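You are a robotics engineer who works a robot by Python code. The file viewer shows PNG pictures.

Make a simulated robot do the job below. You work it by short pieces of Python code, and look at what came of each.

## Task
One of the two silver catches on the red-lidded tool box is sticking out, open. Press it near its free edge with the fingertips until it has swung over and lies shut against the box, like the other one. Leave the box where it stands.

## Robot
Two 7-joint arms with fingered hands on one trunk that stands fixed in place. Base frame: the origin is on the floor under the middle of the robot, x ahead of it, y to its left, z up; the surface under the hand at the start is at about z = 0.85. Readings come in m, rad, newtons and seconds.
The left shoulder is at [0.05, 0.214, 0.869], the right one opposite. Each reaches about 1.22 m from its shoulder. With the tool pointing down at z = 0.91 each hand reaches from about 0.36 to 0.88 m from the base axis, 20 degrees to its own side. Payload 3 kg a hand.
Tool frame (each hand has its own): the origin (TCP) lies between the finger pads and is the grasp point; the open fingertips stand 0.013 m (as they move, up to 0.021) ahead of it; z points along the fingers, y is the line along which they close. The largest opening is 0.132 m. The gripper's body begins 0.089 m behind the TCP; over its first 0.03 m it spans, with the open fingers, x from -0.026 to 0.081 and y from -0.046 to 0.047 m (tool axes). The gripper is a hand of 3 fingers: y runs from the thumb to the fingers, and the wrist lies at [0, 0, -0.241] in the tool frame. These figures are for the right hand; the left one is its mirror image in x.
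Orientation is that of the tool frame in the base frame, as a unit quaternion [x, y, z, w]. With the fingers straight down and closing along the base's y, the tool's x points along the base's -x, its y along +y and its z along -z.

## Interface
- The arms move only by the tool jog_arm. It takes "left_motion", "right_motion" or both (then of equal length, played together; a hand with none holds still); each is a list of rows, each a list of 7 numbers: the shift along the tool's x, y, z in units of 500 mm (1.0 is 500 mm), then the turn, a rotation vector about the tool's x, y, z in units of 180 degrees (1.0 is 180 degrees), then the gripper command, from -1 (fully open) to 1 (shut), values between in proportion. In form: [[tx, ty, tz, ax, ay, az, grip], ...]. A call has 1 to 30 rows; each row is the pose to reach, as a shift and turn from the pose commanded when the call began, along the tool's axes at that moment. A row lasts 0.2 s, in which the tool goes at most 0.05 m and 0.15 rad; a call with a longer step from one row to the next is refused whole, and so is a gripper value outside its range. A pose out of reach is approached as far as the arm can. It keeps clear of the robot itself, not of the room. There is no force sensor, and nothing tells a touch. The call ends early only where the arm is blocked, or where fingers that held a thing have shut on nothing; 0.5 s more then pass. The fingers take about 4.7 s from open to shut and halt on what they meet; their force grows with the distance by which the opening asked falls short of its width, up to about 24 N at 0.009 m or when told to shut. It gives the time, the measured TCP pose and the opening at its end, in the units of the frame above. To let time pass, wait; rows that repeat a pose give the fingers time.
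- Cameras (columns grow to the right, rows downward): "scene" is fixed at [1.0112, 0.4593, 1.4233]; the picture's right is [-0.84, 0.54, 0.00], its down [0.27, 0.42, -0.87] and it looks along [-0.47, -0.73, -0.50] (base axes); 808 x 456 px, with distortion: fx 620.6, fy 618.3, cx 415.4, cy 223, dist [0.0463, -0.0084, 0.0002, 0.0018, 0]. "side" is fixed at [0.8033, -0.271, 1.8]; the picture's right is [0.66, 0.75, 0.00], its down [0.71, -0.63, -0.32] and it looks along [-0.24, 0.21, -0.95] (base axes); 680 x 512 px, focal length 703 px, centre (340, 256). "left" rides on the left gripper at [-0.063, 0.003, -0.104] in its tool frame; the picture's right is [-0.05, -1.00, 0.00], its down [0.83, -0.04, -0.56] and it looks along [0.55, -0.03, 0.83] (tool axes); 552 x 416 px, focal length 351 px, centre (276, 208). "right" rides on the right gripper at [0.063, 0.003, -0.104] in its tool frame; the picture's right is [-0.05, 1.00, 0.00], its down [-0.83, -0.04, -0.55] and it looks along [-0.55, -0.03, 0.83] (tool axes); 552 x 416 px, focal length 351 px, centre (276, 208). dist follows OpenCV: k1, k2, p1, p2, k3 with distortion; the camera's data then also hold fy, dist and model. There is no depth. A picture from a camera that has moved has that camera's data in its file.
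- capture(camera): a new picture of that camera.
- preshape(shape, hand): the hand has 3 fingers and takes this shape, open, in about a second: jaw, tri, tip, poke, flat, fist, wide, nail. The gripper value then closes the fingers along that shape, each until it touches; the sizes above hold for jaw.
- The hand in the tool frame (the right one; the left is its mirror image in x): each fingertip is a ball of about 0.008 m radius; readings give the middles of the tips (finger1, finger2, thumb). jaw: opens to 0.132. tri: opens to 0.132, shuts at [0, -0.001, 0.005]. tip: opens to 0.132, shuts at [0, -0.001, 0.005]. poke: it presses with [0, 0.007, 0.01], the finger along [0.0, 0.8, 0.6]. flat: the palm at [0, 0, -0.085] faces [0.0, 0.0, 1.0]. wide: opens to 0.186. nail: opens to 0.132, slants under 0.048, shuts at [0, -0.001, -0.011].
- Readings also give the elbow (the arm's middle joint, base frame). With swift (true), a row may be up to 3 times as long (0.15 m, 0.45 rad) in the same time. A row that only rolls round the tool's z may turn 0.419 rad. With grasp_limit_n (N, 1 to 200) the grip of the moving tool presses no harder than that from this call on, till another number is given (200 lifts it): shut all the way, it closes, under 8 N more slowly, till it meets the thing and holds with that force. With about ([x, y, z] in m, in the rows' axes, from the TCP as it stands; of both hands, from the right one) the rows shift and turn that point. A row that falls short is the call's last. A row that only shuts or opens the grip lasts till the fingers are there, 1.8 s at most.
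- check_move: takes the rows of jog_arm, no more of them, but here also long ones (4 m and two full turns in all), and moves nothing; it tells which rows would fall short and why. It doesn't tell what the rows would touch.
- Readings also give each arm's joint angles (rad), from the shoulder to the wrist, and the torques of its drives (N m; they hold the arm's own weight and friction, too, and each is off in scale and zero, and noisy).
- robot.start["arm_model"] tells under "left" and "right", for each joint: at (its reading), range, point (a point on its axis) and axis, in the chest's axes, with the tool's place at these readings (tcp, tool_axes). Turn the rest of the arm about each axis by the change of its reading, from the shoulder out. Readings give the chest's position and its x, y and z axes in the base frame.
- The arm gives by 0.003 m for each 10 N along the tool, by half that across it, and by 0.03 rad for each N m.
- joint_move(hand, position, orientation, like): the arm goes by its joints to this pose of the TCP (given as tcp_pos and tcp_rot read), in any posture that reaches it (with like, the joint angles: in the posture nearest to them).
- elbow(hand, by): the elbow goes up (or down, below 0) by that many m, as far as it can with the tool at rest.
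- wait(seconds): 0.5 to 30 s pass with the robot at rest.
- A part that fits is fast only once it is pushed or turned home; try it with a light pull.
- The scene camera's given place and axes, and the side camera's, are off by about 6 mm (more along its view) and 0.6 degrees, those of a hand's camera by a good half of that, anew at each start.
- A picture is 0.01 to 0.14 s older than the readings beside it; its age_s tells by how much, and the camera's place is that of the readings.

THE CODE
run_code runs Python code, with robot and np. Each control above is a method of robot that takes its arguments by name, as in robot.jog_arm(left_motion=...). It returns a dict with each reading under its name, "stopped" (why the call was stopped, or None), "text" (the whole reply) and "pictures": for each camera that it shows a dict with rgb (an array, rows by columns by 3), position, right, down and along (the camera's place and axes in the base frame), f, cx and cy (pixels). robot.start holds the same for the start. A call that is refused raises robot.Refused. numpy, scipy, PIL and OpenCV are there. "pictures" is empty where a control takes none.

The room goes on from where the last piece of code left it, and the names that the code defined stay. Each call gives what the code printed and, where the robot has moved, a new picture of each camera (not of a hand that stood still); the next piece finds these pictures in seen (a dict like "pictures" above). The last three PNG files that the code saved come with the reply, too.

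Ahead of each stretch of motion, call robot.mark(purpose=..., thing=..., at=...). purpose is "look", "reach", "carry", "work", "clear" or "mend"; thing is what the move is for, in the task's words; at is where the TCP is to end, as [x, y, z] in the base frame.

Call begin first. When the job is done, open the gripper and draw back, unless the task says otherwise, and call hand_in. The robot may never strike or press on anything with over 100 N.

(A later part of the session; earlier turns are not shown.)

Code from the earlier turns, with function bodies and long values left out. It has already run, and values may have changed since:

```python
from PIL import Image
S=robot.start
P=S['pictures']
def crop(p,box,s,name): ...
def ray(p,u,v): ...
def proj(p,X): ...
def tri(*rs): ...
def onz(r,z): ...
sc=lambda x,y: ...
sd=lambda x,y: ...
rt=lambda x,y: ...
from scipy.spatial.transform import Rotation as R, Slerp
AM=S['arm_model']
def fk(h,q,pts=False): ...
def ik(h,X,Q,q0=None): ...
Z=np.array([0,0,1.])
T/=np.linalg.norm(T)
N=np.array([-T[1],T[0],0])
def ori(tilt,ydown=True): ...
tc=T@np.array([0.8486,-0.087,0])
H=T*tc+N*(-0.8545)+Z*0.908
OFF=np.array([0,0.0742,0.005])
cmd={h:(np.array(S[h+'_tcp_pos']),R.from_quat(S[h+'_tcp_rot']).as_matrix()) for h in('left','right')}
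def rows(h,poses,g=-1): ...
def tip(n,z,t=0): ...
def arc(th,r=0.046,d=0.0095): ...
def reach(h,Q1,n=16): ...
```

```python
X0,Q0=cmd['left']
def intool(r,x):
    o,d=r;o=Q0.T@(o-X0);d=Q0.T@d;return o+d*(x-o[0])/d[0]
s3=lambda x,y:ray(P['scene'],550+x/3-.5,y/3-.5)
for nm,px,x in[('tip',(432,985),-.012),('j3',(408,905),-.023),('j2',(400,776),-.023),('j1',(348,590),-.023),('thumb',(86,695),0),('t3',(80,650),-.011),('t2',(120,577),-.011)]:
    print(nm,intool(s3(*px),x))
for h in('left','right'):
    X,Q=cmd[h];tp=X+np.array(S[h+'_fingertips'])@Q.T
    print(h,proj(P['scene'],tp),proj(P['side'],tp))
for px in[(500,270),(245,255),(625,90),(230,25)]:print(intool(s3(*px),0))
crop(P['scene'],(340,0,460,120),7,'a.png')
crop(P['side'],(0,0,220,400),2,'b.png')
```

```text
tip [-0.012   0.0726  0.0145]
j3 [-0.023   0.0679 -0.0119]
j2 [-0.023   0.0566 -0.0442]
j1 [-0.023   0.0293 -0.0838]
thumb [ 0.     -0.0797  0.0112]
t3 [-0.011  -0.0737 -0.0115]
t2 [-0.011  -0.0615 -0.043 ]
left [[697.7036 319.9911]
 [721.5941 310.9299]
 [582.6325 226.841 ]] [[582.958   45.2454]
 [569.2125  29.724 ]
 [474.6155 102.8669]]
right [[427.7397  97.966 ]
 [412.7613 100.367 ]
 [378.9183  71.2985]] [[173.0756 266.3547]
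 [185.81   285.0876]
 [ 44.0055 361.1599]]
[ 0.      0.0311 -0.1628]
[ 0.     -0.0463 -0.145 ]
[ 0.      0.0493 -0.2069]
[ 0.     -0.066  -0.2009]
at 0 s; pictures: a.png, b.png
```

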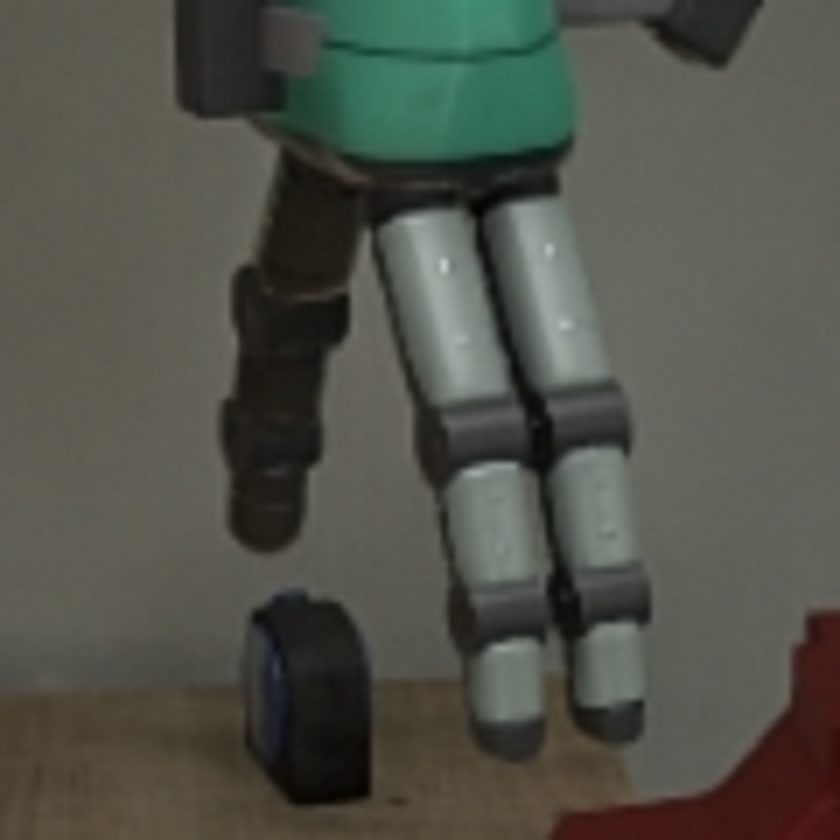

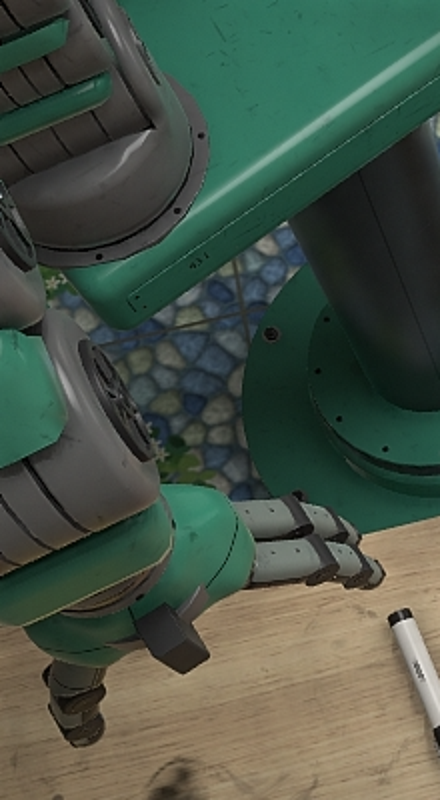

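```python
h='right';Q1=ori(76)
def reach(h,Q1,n=17):
    X0,Q0=cmd[h];A=X0+Q0@OFF;B=tip(0.082,-0.016)
    C=B+N*0.09+Z*0.05-T*0.02
    sl=Slerp([0,1],R.from_matrix([Q0,Q1]));out=[]
    w=np.minimum(1,np.minimum(np.arange(1,n+1)/2.5,np.arange(n,0,-1)/3.5));ss=np.cumsum(w)/w.sum()
    for s in ss:
        s=min(s,1);Q=sl(s).as_matrix();out.append(((1-s)**2*A+2*s*(1-s)*C+s*s*B-Q@OFF,Q))
    return out
ps0=reach(h,Q1)
ps=ps0+[(tip(0.047,-0.024)-Q1@OFF,Q1)]+[(arc(t)-Q1@OFF,Q1) for t in range(0,91,15)]+[(tip(0.05,0.06)-Q1@OFF,Q1),(tip(0.1,0.09,-0.05)-Q1@OFF,Q1)]
print(robot.check_move(right_motion=rows(h,ps))['text'])
XL,QL=cmd['left'];LP=[(XL+QL@np.array(p),r) for p,r in[([0,-.075,.004],.01),([0,-.06,-.04],.012),([0,0,-.11],.047),([0,0,-.22],.07),([-.063,0,-.104],.02)]]
q=np.array(AM[h]['at']);pv=cmd[h]
for X,Q in ps:
    q,e=ik(h,X,Q,q);pts=fk(h,q,True)[2]
    seg=np.r_[np.linspace(pts[3],pts[4],5),np.linspace(pts[4],pts[5],10),np.linspace(pts[5],pts[6],4)]
    print(q,round(e,4),X+Q@OFF,round(min(np.linalg.norm(seg-p,axis=1).min()-r for p,r in LP),3),round(np.linalg.norm(X-pv[0]),3),round(R.from_matrix(pv[1].T@Q).magnitude(),3));pv=(X,Q)
```

```text
every row is in reach
right fingertips at the last pose, as now bent (base frame): [[0.78, -0.122, 0.998], [0.79, -0.101, 0.998], [0.817, -0.127, 1.143]]
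[ 0.2216  0.0976 -0.0249  0.299   0.0196  0.5425 -1.6956] 0.0 [ 0.5554 -0.245   1.1232] 0.428 0.018 0.047
[ 0.1843  0.1076 -0.062   0.2991  0.0305  0.5162 -1.6858] 0.0 [ 0.5751 -0.2246  1.1035] 0.39 0.035 0.093
[ 0.1449  0.1211 -0.1097  0.2956  0.0391  0.4879 -1.67  ] 0.0 [ 0.5989 -0.2008  1.08  ] 0.344 0.041 0.117
[ 0.1147  0.1355 -0.159   0.2886  0.0414  0.4646 -1.6499] 0.0 [ 0.6218 -0.1791  1.0578] 0.303 0.039 0.117
[ 0.0946  0.1502 -0.2098  0.2784  0.0365  0.4459 -1.6255] 0.0 [ 0.6438 -0.1594  1.0368] 0.265 0.037 0.117
[ 0.085   0.165  -0.262   0.2655  0.0231  0.4316 -1.597 ] 0.0 [ 0.6649 -0.1417  1.0171] 0.233 0.035 0.117
[ 0.086   0.1796 -0.3154  0.2499  0.0001  0.4214 -1.565 ] 0.0 [ 0.6851 -0.126   0.9987] 0.207 0.033 0.117
[ 0.0974  0.1941 -0.3694  0.2318 -0.034   0.4152 -1.5306] 0.0 [ 0.7044 -0.1124  0.9816] 0.18 0.03 0.117
[ 0.1189  0.2087 -0.4232  0.2114 -0.0813  0.4128 -1.4956] 0.0 [ 0.7229 -0.1007  0.9657] 0.151 0.028 0.117
[ 0.1495  0.224  -0.4756  0.1889 -0.144   0.4141 -1.463 ] 0.0 [ 0.7404 -0.0911  0.9511] 0.126 0.026 0.117
[ 0.1872  0.2411 -0.5245  0.1649 -0.226   0.4183 -1.4364] 0.0 [ 0.7571 -0.0835  0.9377] 0.103 0.024 0.117
[ 0.227   0.2615 -0.5668  0.1412 -0.3324  0.4237 -1.4196] 0.0 [ 0.7728 -0.0779  0.9257] 0.088 0.021 0.117
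[ 0.2599  0.286  -0.5982  0.1221 -0.4664  0.4262 -1.4131] 0.0 [ 0.7877 -0.0743  0.9149] 0.082 0.019 0.117
[ 0.2816  0.3129 -0.6183  0.1118 -0.6217  0.4218 -1.4091] 0.0 [ 0.8017 -0.0727  0.9054] 0.088 0.016 0.117
[ 0.2919  0.3355 -0.6283  0.1114 -0.7647  0.4117 -1.3968] 0.0 [ 0.813  -0.073   0.8982] 0.099 0.012 0.1
[ 0.2859  0.3482 -0.6283  0.1203 -0.8652  0.3993 -1.3681] 0.0 [ 0.8201 -0.074   0.894 ] 0.108 0.007 0.067
[ 0.2839  0.3542 -0.6283  0.1253 -0.9167  0.3932 -1.3505] 0.0 [ 0.8236 -0.0748  0.892 ] 0.114 0.003 0.033
[ 0.2263  0.401  -0.5325  0.1064 -1.0731  0.3834 -1.4258] 0.0 [ 0.855  -0.0902  0.884 ] 0.129 0.036 0.0
[ 0.2166  0.3861 -0.53    0.1133 -1.036   0.3794 -1.4299] 0.0 [ 0.8559 -0.0906  0.8985] 0.12 0.015 0.0
[ 0.2088  0.3724 -0.5304  0.1205 -1.0021  0.3759 -1.4293] 0.0 [ 0.8551 -0.0902  0.9107] 0.113 0.012 0.0
[ 0.1944  0.3632 -0.5205  0.1248 -0.9823  0.3719 -1.4408] 0.0 [ 0.8572 -0.0912  0.9228] 0.108 0.012 0.0
[ 0.1762  0.3594 -0.5019  0.1253 -0.9771  0.3681 -1.4643] 0.0 [ 0.862  -0.0936  0.9338] 0.106 0.012 0.0
[ 0.1547  0.3607 -0.4759  0.1217 -0.9848  0.3651 -1.4993] 0.0 [ 0.8692 -0.0971  0.9431] 0.107 0.012 0.0
[ 0.1288  0.367  -0.4431  0.1138 -1.0031  0.3627 -1.5444] 0.0 [ 0.8783 -0.1016  0.95  ] 0.11 0.012 0.0
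[ 0.0953  0.3776 -0.4031  0.1019 -1.0292  0.3604 -1.599 ] 0.0 [ 0.8887 -0.1067  0.954 ] 0.114 0.012 0.0
[ 0.1152  0.3203 -0.4874  0.1619 -0.9133  0.3508 -1.4301] 0.0 [ 0.8524 -0.0888  0.968 ] 0.092 0.043 0.0
[ 0.0719  0.2262 -0.5796  0.2794 -0.74    0.2714 -1.1902] 0.0 [ 0.7855 -0.1117  0.998 ] 0.113 0.077 0.0
at 0 s; pictures: scene, side
```

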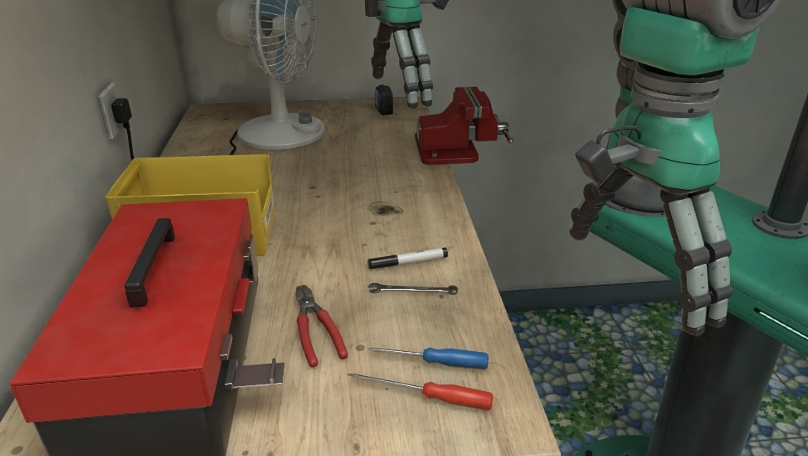

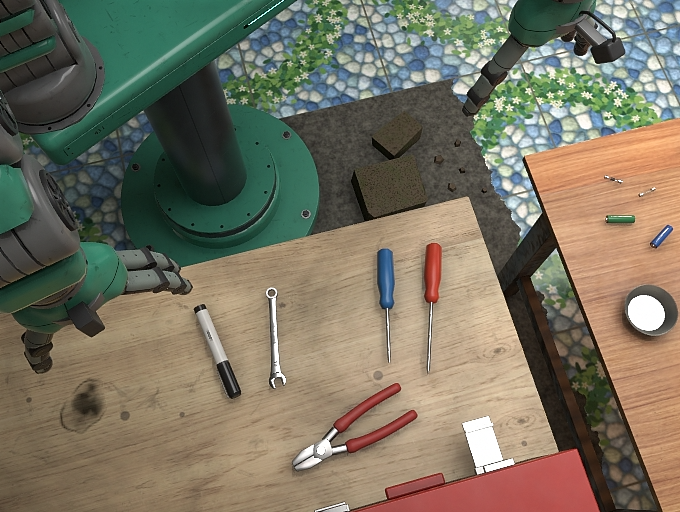

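```python
Q1=ori(78)
def reach(h,Q1,n=17):
    X0,Q0=cmd[h];A=X0+Q0@OFF;B=tip(0.080,-0.016)
    C=B+N*0.07+Z*0.015-T*0.05
    sl=Slerp([0,1],R.from_matrix([Q0,Q1]));out=[]
    w=np.minimum(1,np.minimum(np.arange(1,n+1)/3,np.arange(n,0,-1)/3));ss=np.cumsum(w)/w.sum()
    for s in ss:
        s=min(s,1);Q=R.from_rotvec(Z*0.16*4*s*(1-s)).as_matrix()@sl(s).as_matrix();out.append(((1-s)**2*A+2*s*(1-s)*C+s*s*B-Q@OFF,Q))
    return out
ps0=reach(h,Q1)
ps=ps0+[(tip(0.047,-0.024)-Q1@OFF,Q1)]+[(arc(t)-Q1@OFF,Q1) for t in range(0,91,15)]+[(tip(0.05,0.05,-0.02)-Q1@OFF,Q1),(tip(0.1,0.06,-0.07)-Q1@OFF,Q1)]
print(robot.check_move(right_motion=rows(h,ps))['text'])
def audit(ps,q):
  pv=cmd[h]
  for X,Q in ps:
    q,e=ik(h,X,Q,q);pts=fk(h,q,True)[2]
    seg=np.r_[np.linspace(pts[3],pts[4],5),np.linspace(pts[4],pts[5],10),np.linspace(pts[5],pts[6],4)]
    th=X+Q@np.array([0,-.075,.004])
    print(q.round(2),round(e,4),X+Q@OFF,'thumb n,z',round((th-H)@N,3),round(th[2],3),'wz',round(pts[5][2],3),round(min(np.linalg.norm(seg-p,axis=1).min()-r for p,r in LP),3),round(np.linalg.norm(X-pv[0]),3),round(R.from_matrix(pv[1].T@Q).magnitude(),3));pv=(X,Q)
audit(ps,np.array(AM[h]['at']))
```

```text
every row is in reach
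right fingertips at the last pose, as now bent (base frame): [[0.771, -0.14, 0.968], [0.782, -0.119, 0.968], [0.803, -0.143, 1.114]]
[ 0.22  0.1  -0.02  0.3   0.01  0.54 -1.71] 0.0 [ 0.554  -0.2484  1.1234] thumb n,z 0.192 1.128 wz 1.372 0.432 0.016 0.049
[ 0.19  0.11 -0.05  0.3   0.02  0.52 -1.73] 0.0 [ 0.5709 -0.2343  1.1042] thumb n,z 0.174 1.117 wz 1.355 0.403 0.03 0.096
[ 0.15  0.12 -0.09  0.3   0.02  0.48 -1.75] 0.0 [ 0.5955 -0.2142  1.0768] thumb n,z 0.149 1.102 wz 1.331 0.362 0.044 0.14
[ 0.12  0.14 -0.13  0.29  0.02  0.45 -1.76] 0.0 [ 0.619  -0.1954  1.0513] thumb n,z 0.127 1.089 wz 1.306 0.324 0.041 0.136
[ 0.1   0.15 -0.17  0.29  0.01  0.42 -1.77] 0.0 [ 0.6416 -0.178   1.0277] thumb n,z 0.108 1.078 wz 1.281 0.29 0.039 0.132
[ 0.08  0.17 -0.22  0.28  0.    0.39 -1.75] 0.0 [ 0.6632 -0.1619  1.006 ] thumb n,z 0.092 1.069 wz 1.256 0.26 0.036 0.128
[ 0.08  0.18 -0.27  0.28 -0.02  0.36 -1.73] 0.0 [ 0.6839 -0.1472  0.9861] thumb n,z 0.078 1.061 wz 1.23 0.234 0.033 0.124
[ 0.09  0.19 -0.33  0.27 -0.04  0.34 -1.69] 0.0 [ 0.7035 -0.1339  0.9681] thumb n,z 0.068 1.055 wz 1.205 0.211 0.031 0.121
[ 0.11  0.2  -0.39  0.25 -0.07  0.33 -1.63] 0.0 [ 0.7222 -0.1219  0.952 ] thumb n,z 0.06 1.05 wz 1.179 0.182 0.028 0.117
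[ 0.15  0.22 -0.46  0.24 -0.12  0.32 -1.56] 0.0 [ 0.7399 -0.1112  0.9378] thumb n,z 0.054 1.046 wz 1.154 0.155 0.026 0.114
[ 0.19  0.23 -0.53  0.21 -0.18  0.33 -1.49] 0.0 [ 0.7566 -0.1019  0.9255] thumb n,z 0.05 1.043 wz 1.129 0.133 0.023 0.111
[ 0.25  0.24 -0.59  0.18 -0.27  0.34 -1.43] 0.0 [ 0.7723 -0.094   0.915 ] thumb n,z 0.047 1.041 wz 1.105 0.117 0.021 0.109
[ 0.28  0.26 -0.63  0.16 -0.41  0.36 -1.37] 0.0 [ 0.7871 -0.0874  0.9065] thumb n,z 0.046 1.039 wz 1.081 0.108 0.018 0.106
[ 0.26  0.29 -0.63  0.16 -0.61  0.36 -1.31] 0.0 [ 0.8008 -0.0821  0.8998] thumb n,z 0.047 1.038 wz 1.058 0.105 0.016 0.104
[ 0.26  0.32 -0.63  0.15 -0.8   0.37 -1.28] 0.0 [ 0.8136 -0.0782  0.8949] thumb n,z 0.048 1.038 wz 1.036 0.109 0.014 0.102
[ 0.27  0.35 -0.63  0.14 -0.92  0.39 -1.28] 0.0 [ 0.8216 -0.0763  0.8928] thumb n,z 0.049 1.038 wz 1.022 0.114 0.009 0.067
[ 0.27  0.36 -0.63  0.14 -0.98  0.39 -1.29] 0.0 [ 0.8254 -0.0756  0.892 ] thumb n,z 0.05 1.038 wz 1.016 0.118 0.004 0.033
[ 0.22  0.4  -0.54  0.12 -1.13  0.38 -1.36] 0.0 [ 0.855  -0.0902  0.884 ] thumb n,z 0.017 1.03 wz 1.008 0.131 0.034 0.0
[ 0.21  0.39 -0.54  0.12 -1.09  0.38 -1.36] 0.0 [ 0.8559 -0.0906  0.8985] thumb n,z 0.016 1.045 wz 1.022 0.122 0.015 0.0
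[ 0.2   0.37 -0.54  0.13 -1.06  0.38 -1.36] 0.0 [ 0.8551 -0.0902  0.9107] thumb n,z 0.017 1.057 wz 1.035 0.115 0.012 0.0
[ 0.19  0.36 -0.53  0.14 -1.04  0.37 -1.37] 0.0 [ 0.8572 -0.0912  0.9228] thumb n,z 0.015 1.069 wz 1.047 0.109 0.012 0.0
[ 0.17  0.36 -0.51  0.14 -1.03  0.37 -1.39] 0.0 [ 0.862  -0.0936  0.9338] thumb n,z 0.009 1.08 wz 1.058 0.106 0.012 0.0
[ 0.15  0.36 -0.48  0.13 -1.04  0.36 -1.42] 0.0 [ 0.8692 -0.0971  0.9431] thumb n,z 0.001 1.089 wz 1.067 0.106 0.012 0.0
[ 0.13  0.37 -0.45  0.13 -1.06  0.36 -1.47] 0.0 [ 0.8783 -0.1016  0.95  ] thumb n,z -0.009 1.096 wz 1.074 0.108 0.012 0.0
[ 0.1   0.38 -0.42  0.11 -1.09  0.36 -1.52] 0.0 [ 0.8887 -0.1067  0.954 ] thumb n,z -0.021 1.1 wz 1.078 0.112 0.012 0.0
[ 0.16  0.31 -0.54  0.19 -0.95  0.33 -1.27] 0.0 [ 0.8436 -0.1068  0.958 ] thumb n,z 0.02 1.104 wz 1.082 0.106 0.045 0.0
[ 0.09  0.24 -0.63  0.31 -0.88  0.26 -0.92] 0.0 [ 0.7767 -0.1297  0.968 ] thumb n,z 0.07 1.114 wz 1.092 0.131 0.071 0.0
at 0 s; pictures: scene, side
```

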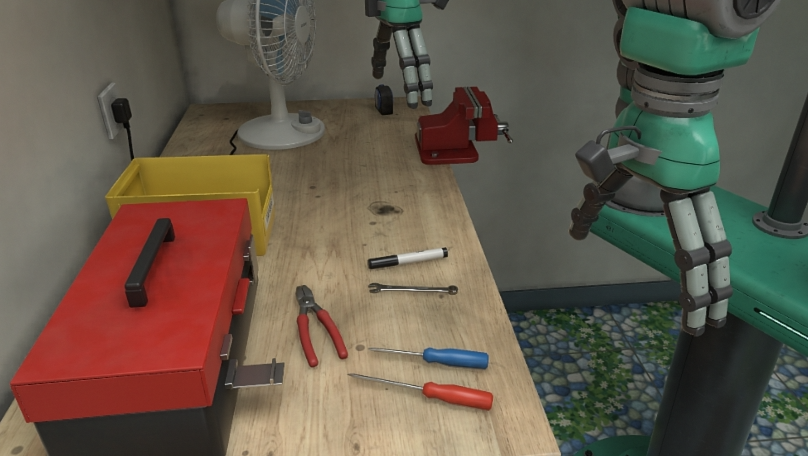

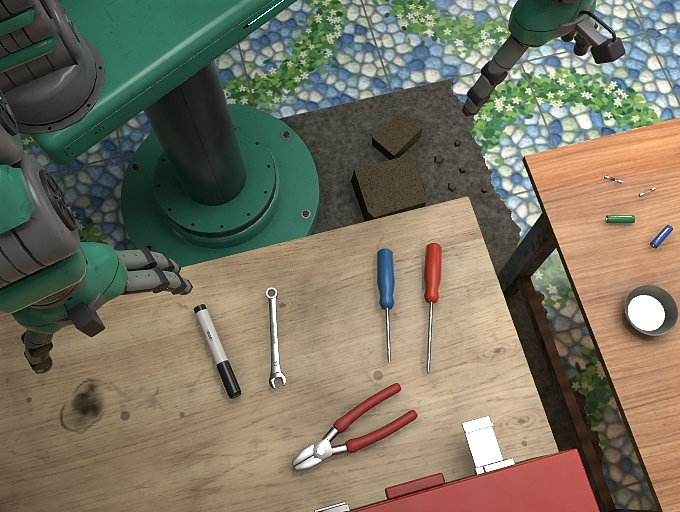

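```python
def go(ps):
    r=robot.jog_arm(right_motion=rows('right',ps))
    cmd['right']=ps[-1]
    X=np.array(r['right_tcp_pos']);Q=R.from_quat(r['right_tcp_rot']).as_matrix()
    print(r['text']);print('stopped',r['stopped'],'err',X-ps[-1][0],R.from_matrix(Q@ps[-1][1].T).as_rotvec())
    tp=X+np.array(r['right_fingertips'])@Q.T;print('tips n,t,z',(tp-H)@np.stack([N,T,Z],1))
    return r,tp
robot.mark(purpose='reach',thing='open silver catch of the tool box',at=[float(v) for v in ps0[-1][0]])
r1,tp1=go(ps0)
```

```text
time_s: 3.9
left_tcp_pos: [0.6039, 0.1834, 1.1224]
left_tcp_rot: [0.054, 0.999, 0.0, 0.0]
left_gripper_width: 0.1321
left_shape: jaw
left_fingertips: [[-0.012, 0.0741, 0.0056], [0.0126, 0.0746, 0.0049], [-0.0001, -0.0746, 0.0036]]
left_joint angles: [-0.084, 0.141, 0.017, 0.255, -0.033, 0.567, 1.529]
left_joint torques: [0.12, -14.76, 0.11, -3.58, -0.02, -0.09, -0.19]
left_elbow: [0.3568, 0.1984, 1.4417]
right_tcp_pos: [0.8356, -0.0799, 0.9647]
right_tcp_rot: [-0.411, 0.66, -0.535, 0.33]
right_gripper_width: 0.1318
right_shape: jaw
right_fingertips: [[0.0118, 0.0738, 0.005], [-0.0122, 0.0741, 0.0048], [0.0006, -0.0751, 0.004]]
right_joint angles: [0.127, 0.241, -0.635, 0.332, -0.96, 0.234, -0.829]
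right_joint torques: [0.87, -16.28, 7.08, -1.13, -0.82, 0.87, 0.06]
right_elbow: [0.3748, 0.0312, 1.1606]
right joints allow a turn about the tool's z of: [3.84, -2.443]
chest position: [-0.0009, -0.0007, 0.9539]
chest axes: [[1.0, 0.0, 0.0], [0.0, 1.0, 0.0], [0.0, 0.0, 1.0]]
stopped None err [ 0.0007  0.0004 -0.0009] [-0.003   0.0033 -0.0046]
tips n,t,z [[ 0.0796 -0.0114 -0.0165]
 [ 0.0797  0.0126 -0.0168]
 [ 0.0493  0.0003  0.1293]]
at 4 s; pictures: scene, right, side
```

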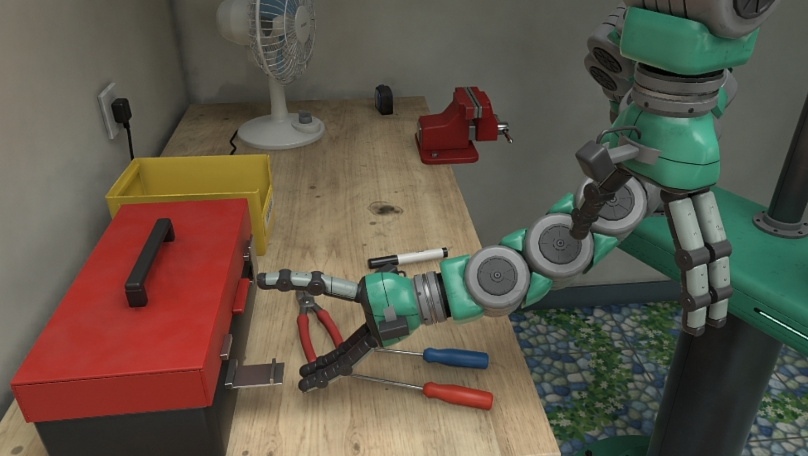

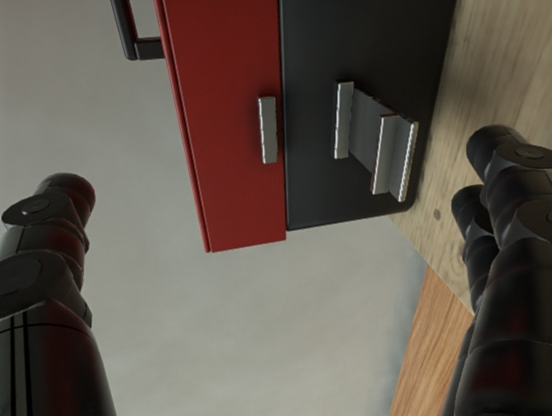

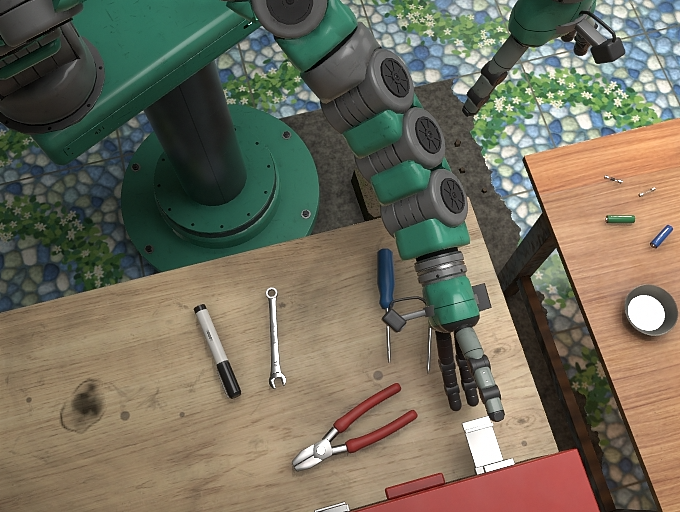

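```python
P1=dict(seen)
from PIL import ImageDraw
def over(p,box,s,name,pts):
    im=Image.fromarray(p['rgb']).crop(box);im=im.resize((im.width*s,im.height*s),Image.BICUBIC)
    im=im.point(lambda v:int(255*(v/255)**0.7));d=ImageDraw.Draw(im)
    for u,v in proj(p,np.array(pts)):
        x=(u+.5-box[0])*s;y=(v+.5-box[1])*s;d.ellipse((x-3,y-3,x+3,y+3),outline=(0,255,0));print(name,round(x),round(y))
    im.save(name)
pts=list(tp1)+[[0.841,-0.1027,0.9019],[0.8561,-0.0712,0.9018],[0.8901,-0.1268,0.951],[0.9057,-0.0957,0.9521],[0.8894,-0.1296,0.9114]]
over(P1['scene'],(205,260,345,405),7,'a.png',pts)
over(P1['side'],(425,370,545,490),8,'b.png',pts)
over(P1['right'],(240,60,530,240),5,'c.png',pts)
```

```text
a.png 705 776
a.png 700 878
a.png 418 135
a.png 551 718
a.png 537 865
a.png 182 522
a.png 147 660
a.png 215 692
b.png 269 260
b.png 411 219
b.png 597 326
b.png 294 422
b.png 505 360
b.png 468 763
b.png 698 699
b.png 401 782
c.png 1238 420
c.png 1154 719
c.png -868 670
c.png 907 238
c.png 839 634
c.png 143 130
c.png 152 457
c.png 525 59
at 4 s; pictures: a.png, b.png, c.png
```

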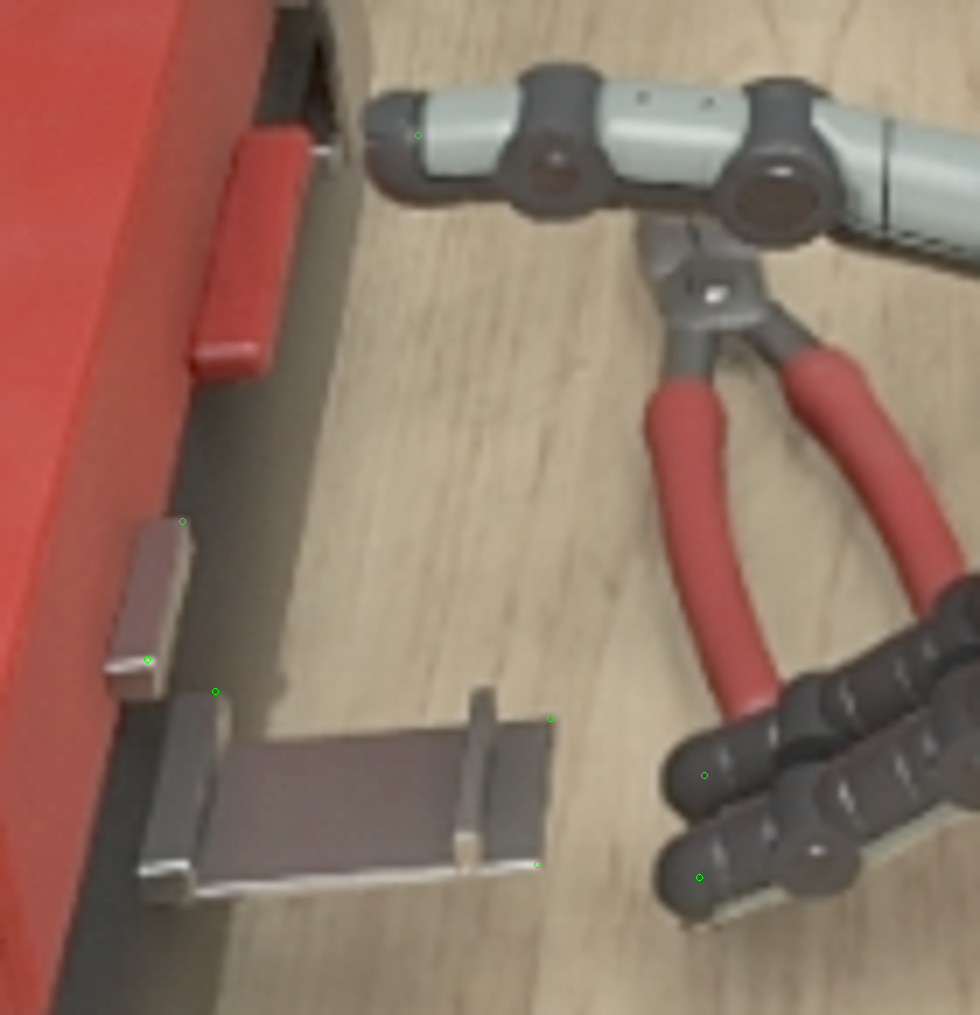

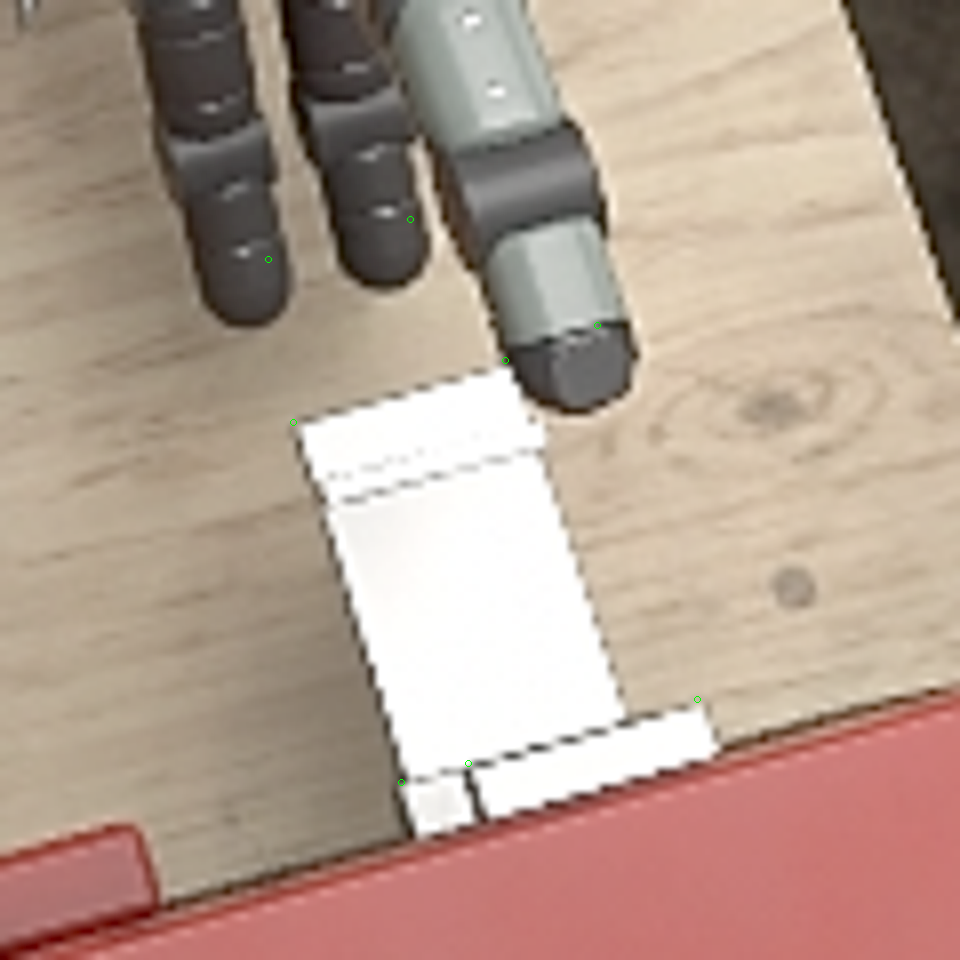

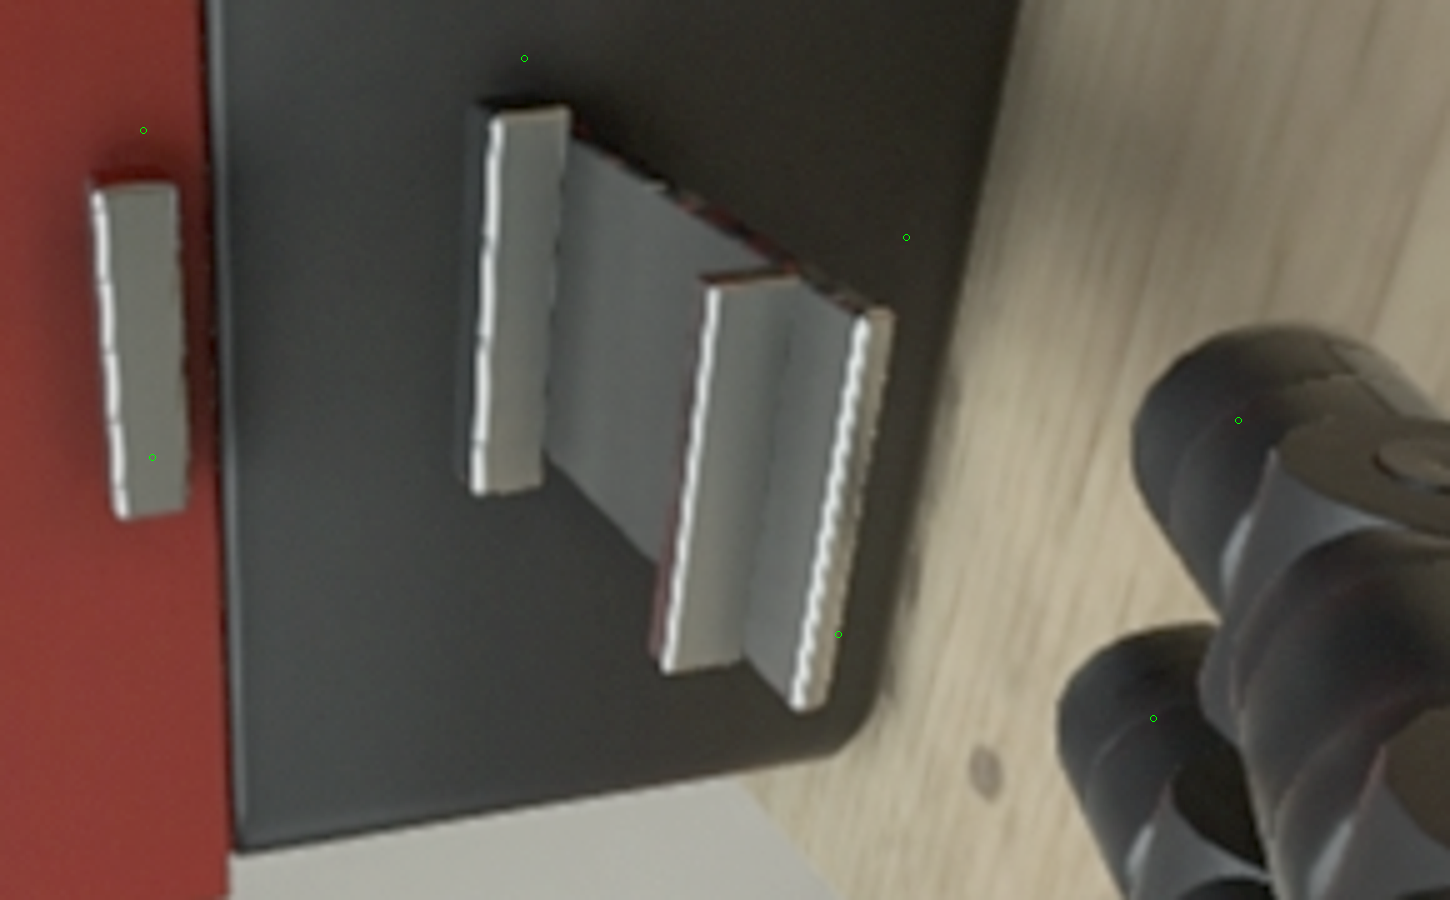

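```python
sc1=lambda x,y:ray(P1['scene'],205+x/7-.5,260+(y-2)/7-.5)
sd1=lambda x,y:ray(P1['side'],425+(x+26)/8-.5,370+(y-20)/8-.5)
rt1=lambda x,y:ray(P1['right'],240+(x-5)/5-.5,60+(y-10)/5-.5)
B=np.stack([N,T,Z],1)
for nm,a,b,c in[('free far',(553,718),(297,425),(860,316)),('free near',(541,863),(508,366),(795,708)),('lug far',(190,519),(472,768),(96,190)),('lug near',(155,658),(703,705),(120,518)),('block far',(222,692),(400,782),(495,118))]:
    X,e=tri(sc1(*a),sd1(*b));X2,e2=tri(sc1(*a),sd1(*b),rt1(*c));X3,e3=tri(sc1(*a),rt1(*c));print(nm,(X-H)@B,e,(X2-H)@B,e2,(X3-H)@B,e3)
for nm,a,c in[('block near',(190,863),(478,494)),('block near low',(193,897),(542,486)),('rib near',(476,832),(668,672)),('rib far',(494,688),(712,288))]:
    X3,e3=tri(sc1(*a),rt1(*c));print(nm,(X3-H)@B,e3)
```

```text
free far [ 0.0552 -0.0131 -0.0017] [0.0, 0.0] [ 0.0552 -0.013  -0.0018] [0.0001, 0.0001, 0.0001] [ 0.0553 -0.013  -0.0018] [0.0001, 0.0001]
free near [ 0.0554  0.0215 -0.0017] [0.0003, 0.0003] [ 0.0556  0.0218 -0.0015] [0.0003, 0.0006, 0.0006] [ 0.056   0.0221 -0.0013] [0.0002, 0.0002]
lug far [ 0.001  -0.0136  0.0469] [0.0007, 0.0007] [ 0.001  -0.0135  0.048 ] [0.0011, 0.0007, 0.0007] [ 0.0017 -0.0133  0.0482] [0.0008, 0.0008]
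lug near [0.0006 0.0212 0.048 ] [0.0008, 0.0008] [0.0007 0.0216 0.0486] [0.0008, 0.0009, 0.0004] [0.0015 0.0217 0.0488] [0.0002, 0.0002]
block far [ 0.0008 -0.0165  0.0069] [0.0001, 0.0001] [ 0.0008 -0.0164  0.0074] [0.0003, 0.0002, 0.0002] [ 0.0009 -0.0163  0.0075] [0.0002, 0.0002]
block near [0.0016 0.0247 0.0079] [0.0, 0.0]
block near low [0.0012 0.0248 0.0003] [0.0003, 0.0003]
rib near [0.0466 0.0222 0.0065] [0.0005, 0.0005]
rib far [ 0.0462 -0.0132  0.0059] [0.0, 0.0]
at 4 s; pictures: none, as the robot has not moved
```

```python
t0=0.0038
def arc2(th,r=0.0505,d=0.0145):
    a=np.radians(th);return tip(-0.003+r*np.cos(a)+d*np.sin(a),0.004+r*np.sin(a)-d*np.cos(a),t0)
way=[tip(0.071,-0.019,0.002),tip(0.059,-0.0205,t0),tip(0.0505,-0.0185,t0)]+[arc2(t) for t in (0,9,19,29,39,49,58,66,73,79,84,87.5,90)]
ps1=[(p-Q1@OFF,Q1) for p in way]
c=robot.check_move(right_motion=rows('right',ps1));print(c['text'])
if c['text'].startswith('every row is in reach'):
    robot.mark(purpose='work',thing='open silver catch of the tool box',at=[float(v) for v in ps1[-1][0]])
    r2,tp2=go(ps1)
    P2={k:robot.capture(camera=k)['pictures'][k] for k in('scene','side','right')}
    over(P2['scene'],(190,230,320,405),6,'a.png',tp2[:2])
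    over(P2['right'],(330,60,552,300),4,'c.png',tp2[:2])
```

```text
every row is in reach
right fingertips at the last pose, as now bent (base frame): [[0.883, -0.113, 0.963], [0.894, -0.091, 0.963], [0.915, -0.115, 1.109]]
time_s: 7.4
left_tcp_pos: [0.6038, 0.1834, 1.1224]
left_tcp_rot: [0.054, 0.999, 0.0, 0.0]
left_gripper_width: 0.1321
left_shape: jaw
left_fingertips: [[-0.012, 0.0741, 0.0056], [0.0126, 0.0746, 0.0049], [-0.0001, -0.0746, 0.0036]]
left_joint angles: [-0.084, 0.141, 0.017, 0.255, -0.033, 0.567, 1.529]
left_joint torques: [0.2, -15.65, 0.13, -4.37, -0.06, -0.33, -0.15]
left_elbow: [0.3568, 0.1984, 1.4417]
right_tcp_pos: [0.8959, -0.1065, 1.0373]
right_tcp_rot: [-0.411, 0.661, -0.534, 0.329]
right_gripper_width: 0.1318
right_shape: jaw
right_fingertips: [[0.0118, 0.0738, 0.005], [-0.0122, 0.0741, 0.0048], [0.0006, -0.0751, 0.004]]
right_joint angles: [0.059, 0.264, -0.431, 0.309, -1.22, 0.241, -0.979]
right_joint torques: [0.3, -19.45, 5.53, -3.52, -1.02, 0.78, 0.07]
right_elbow: [0.4324, -0.0117, 1.2166]
right joints allow a turn about the tool's z of: [4.189, -2.094]
chest position: [-0.0009, -0.0007, 0.9539]
chest axes: [[1.0, 0.0, 0.0], [0.0, 1.0, 0.0], [0.0, 0.0, 1.0]]
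stopped None err [-0.0022  0.0005  0.0012] [-0.0015  0.0061 -0.0059]
tips n,t,z [[ 0.014  -0.0087  0.0562]
 [ 0.0141  0.0153  0.0558]
 [-0.0167  0.0029  0.2018]]
a.png 309 597
a.png 293 683
c.png 654 332
c.png 583 575
at 7 s; pictures: scene, right, side, a.png, c.png
```

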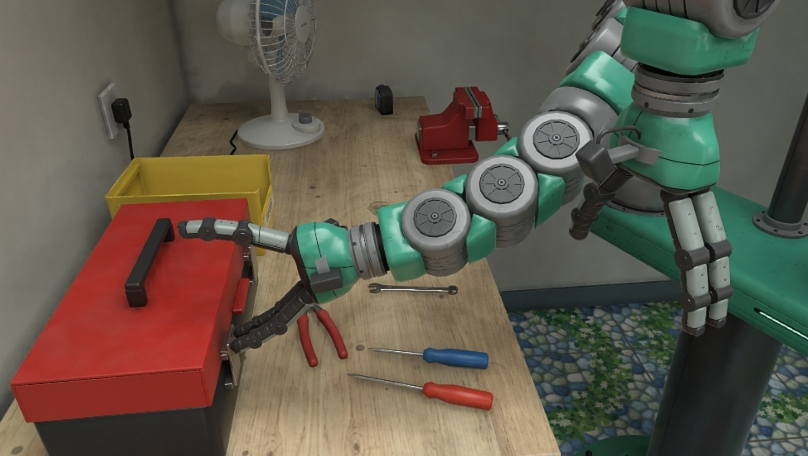

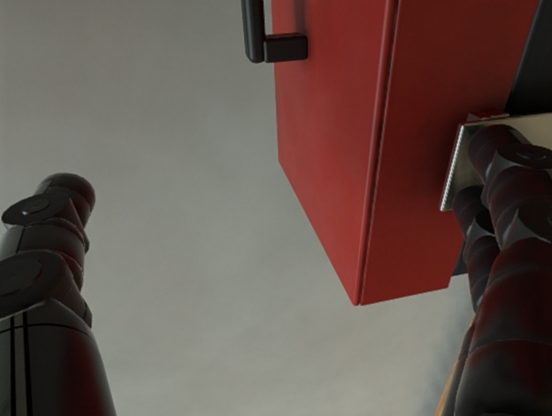

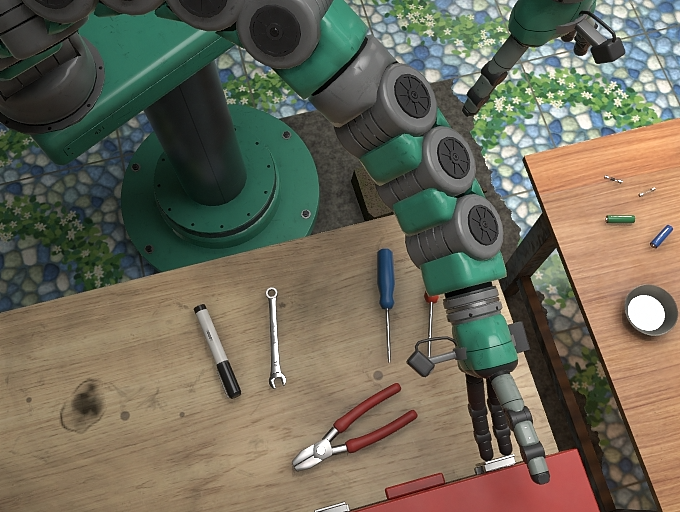

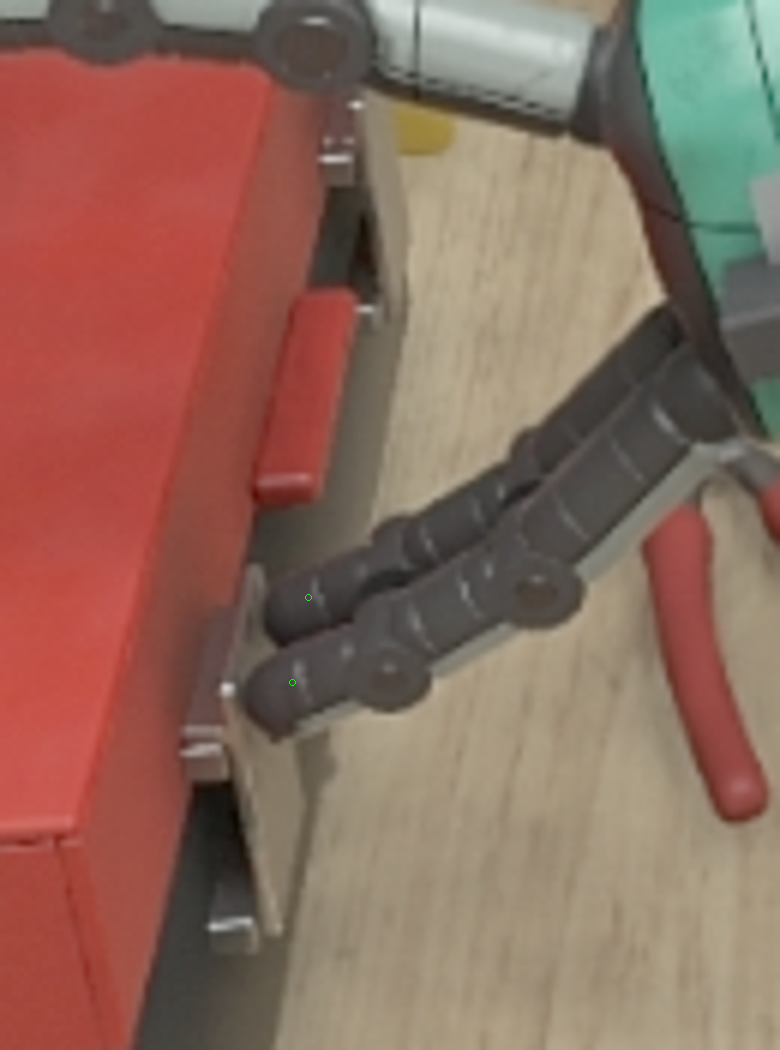

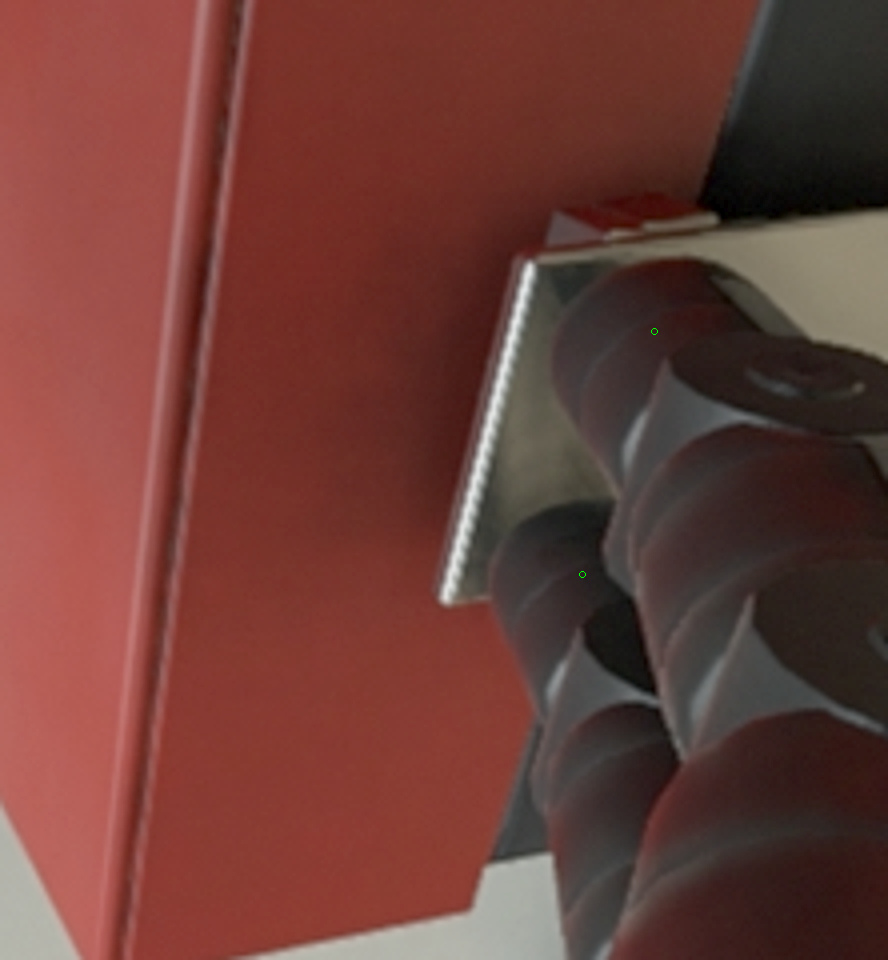

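```python
sc2=lambda x,y:ray(P2['scene'],190+x/6-.5,230+(y-2)/6-.5)
rt2=lambda x,y:ray(P2['right'],330+(x-4)/4-.5,60+(y-8)/4-.5)
def ont(r,t):
    o,d=r;return ((o+d*(t-(o-H)@T)/(d@T))-H)@B
for nm,a,c in[('top far',(261,566),(533,260)),('top near',(233,689),(449,603))]:
    X3,e3=tri(sc2(*a),rt2(*c));print(nm,(X3-H)@B,e3)
print('this: top',ont(sc2(228,689),.022),'bottom',ont(sc2(274,936),.022),'lug',ont(sc2(221,749),.022),'block',ont(sc2(251,925),.025))
print('other: top',ont(sc2(357,105),-.176),'bottom',ont(sc2(392,320),-.176),'lug',ont(sc2(351,158),-.176),'block',ont(sc2(374,310),-.173))
def cr(p,box,s):
    im=Image.fromarray(p['rgb']).crop(box);return np.array(im.resize((im.width*s,im.height*s),Image.BICUBIC).point(lambda v:int(255*(v/255)**0.7)))
Image.fromarray(np.hstack([cr(P2['scene'],(212,318,252,394),13),cr(P2['scene'],(232,220,272,296),13)])).save('a.png')
Image.fromarray(np.hstack([cr(P2['side'],(468,442,528,482),11),cr(P2['side'],(302,472,362,512),11)])).save('b.png')
```

```text
top far [ 0.005 -0.013  0.062] [0.0005, 0.0005]
top near [0.0051 0.0222 0.0621] [0.0003, 0.0003]
this: top [0.0044 0.022  0.0617] bottom [0.0041 0.022  0.0009] lug [0.0011 0.022  0.0477] block [0.0012 0.025  0.007 ]
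other: top [ 0.0044 -0.176   0.0629] bottom [ 0.0046 -0.176   0.003 ] lug [ 0.0012 -0.176   0.0488] block [ 0.0015 -0.173   0.0082]
at 7 s; pictures: a.png, b.png
```

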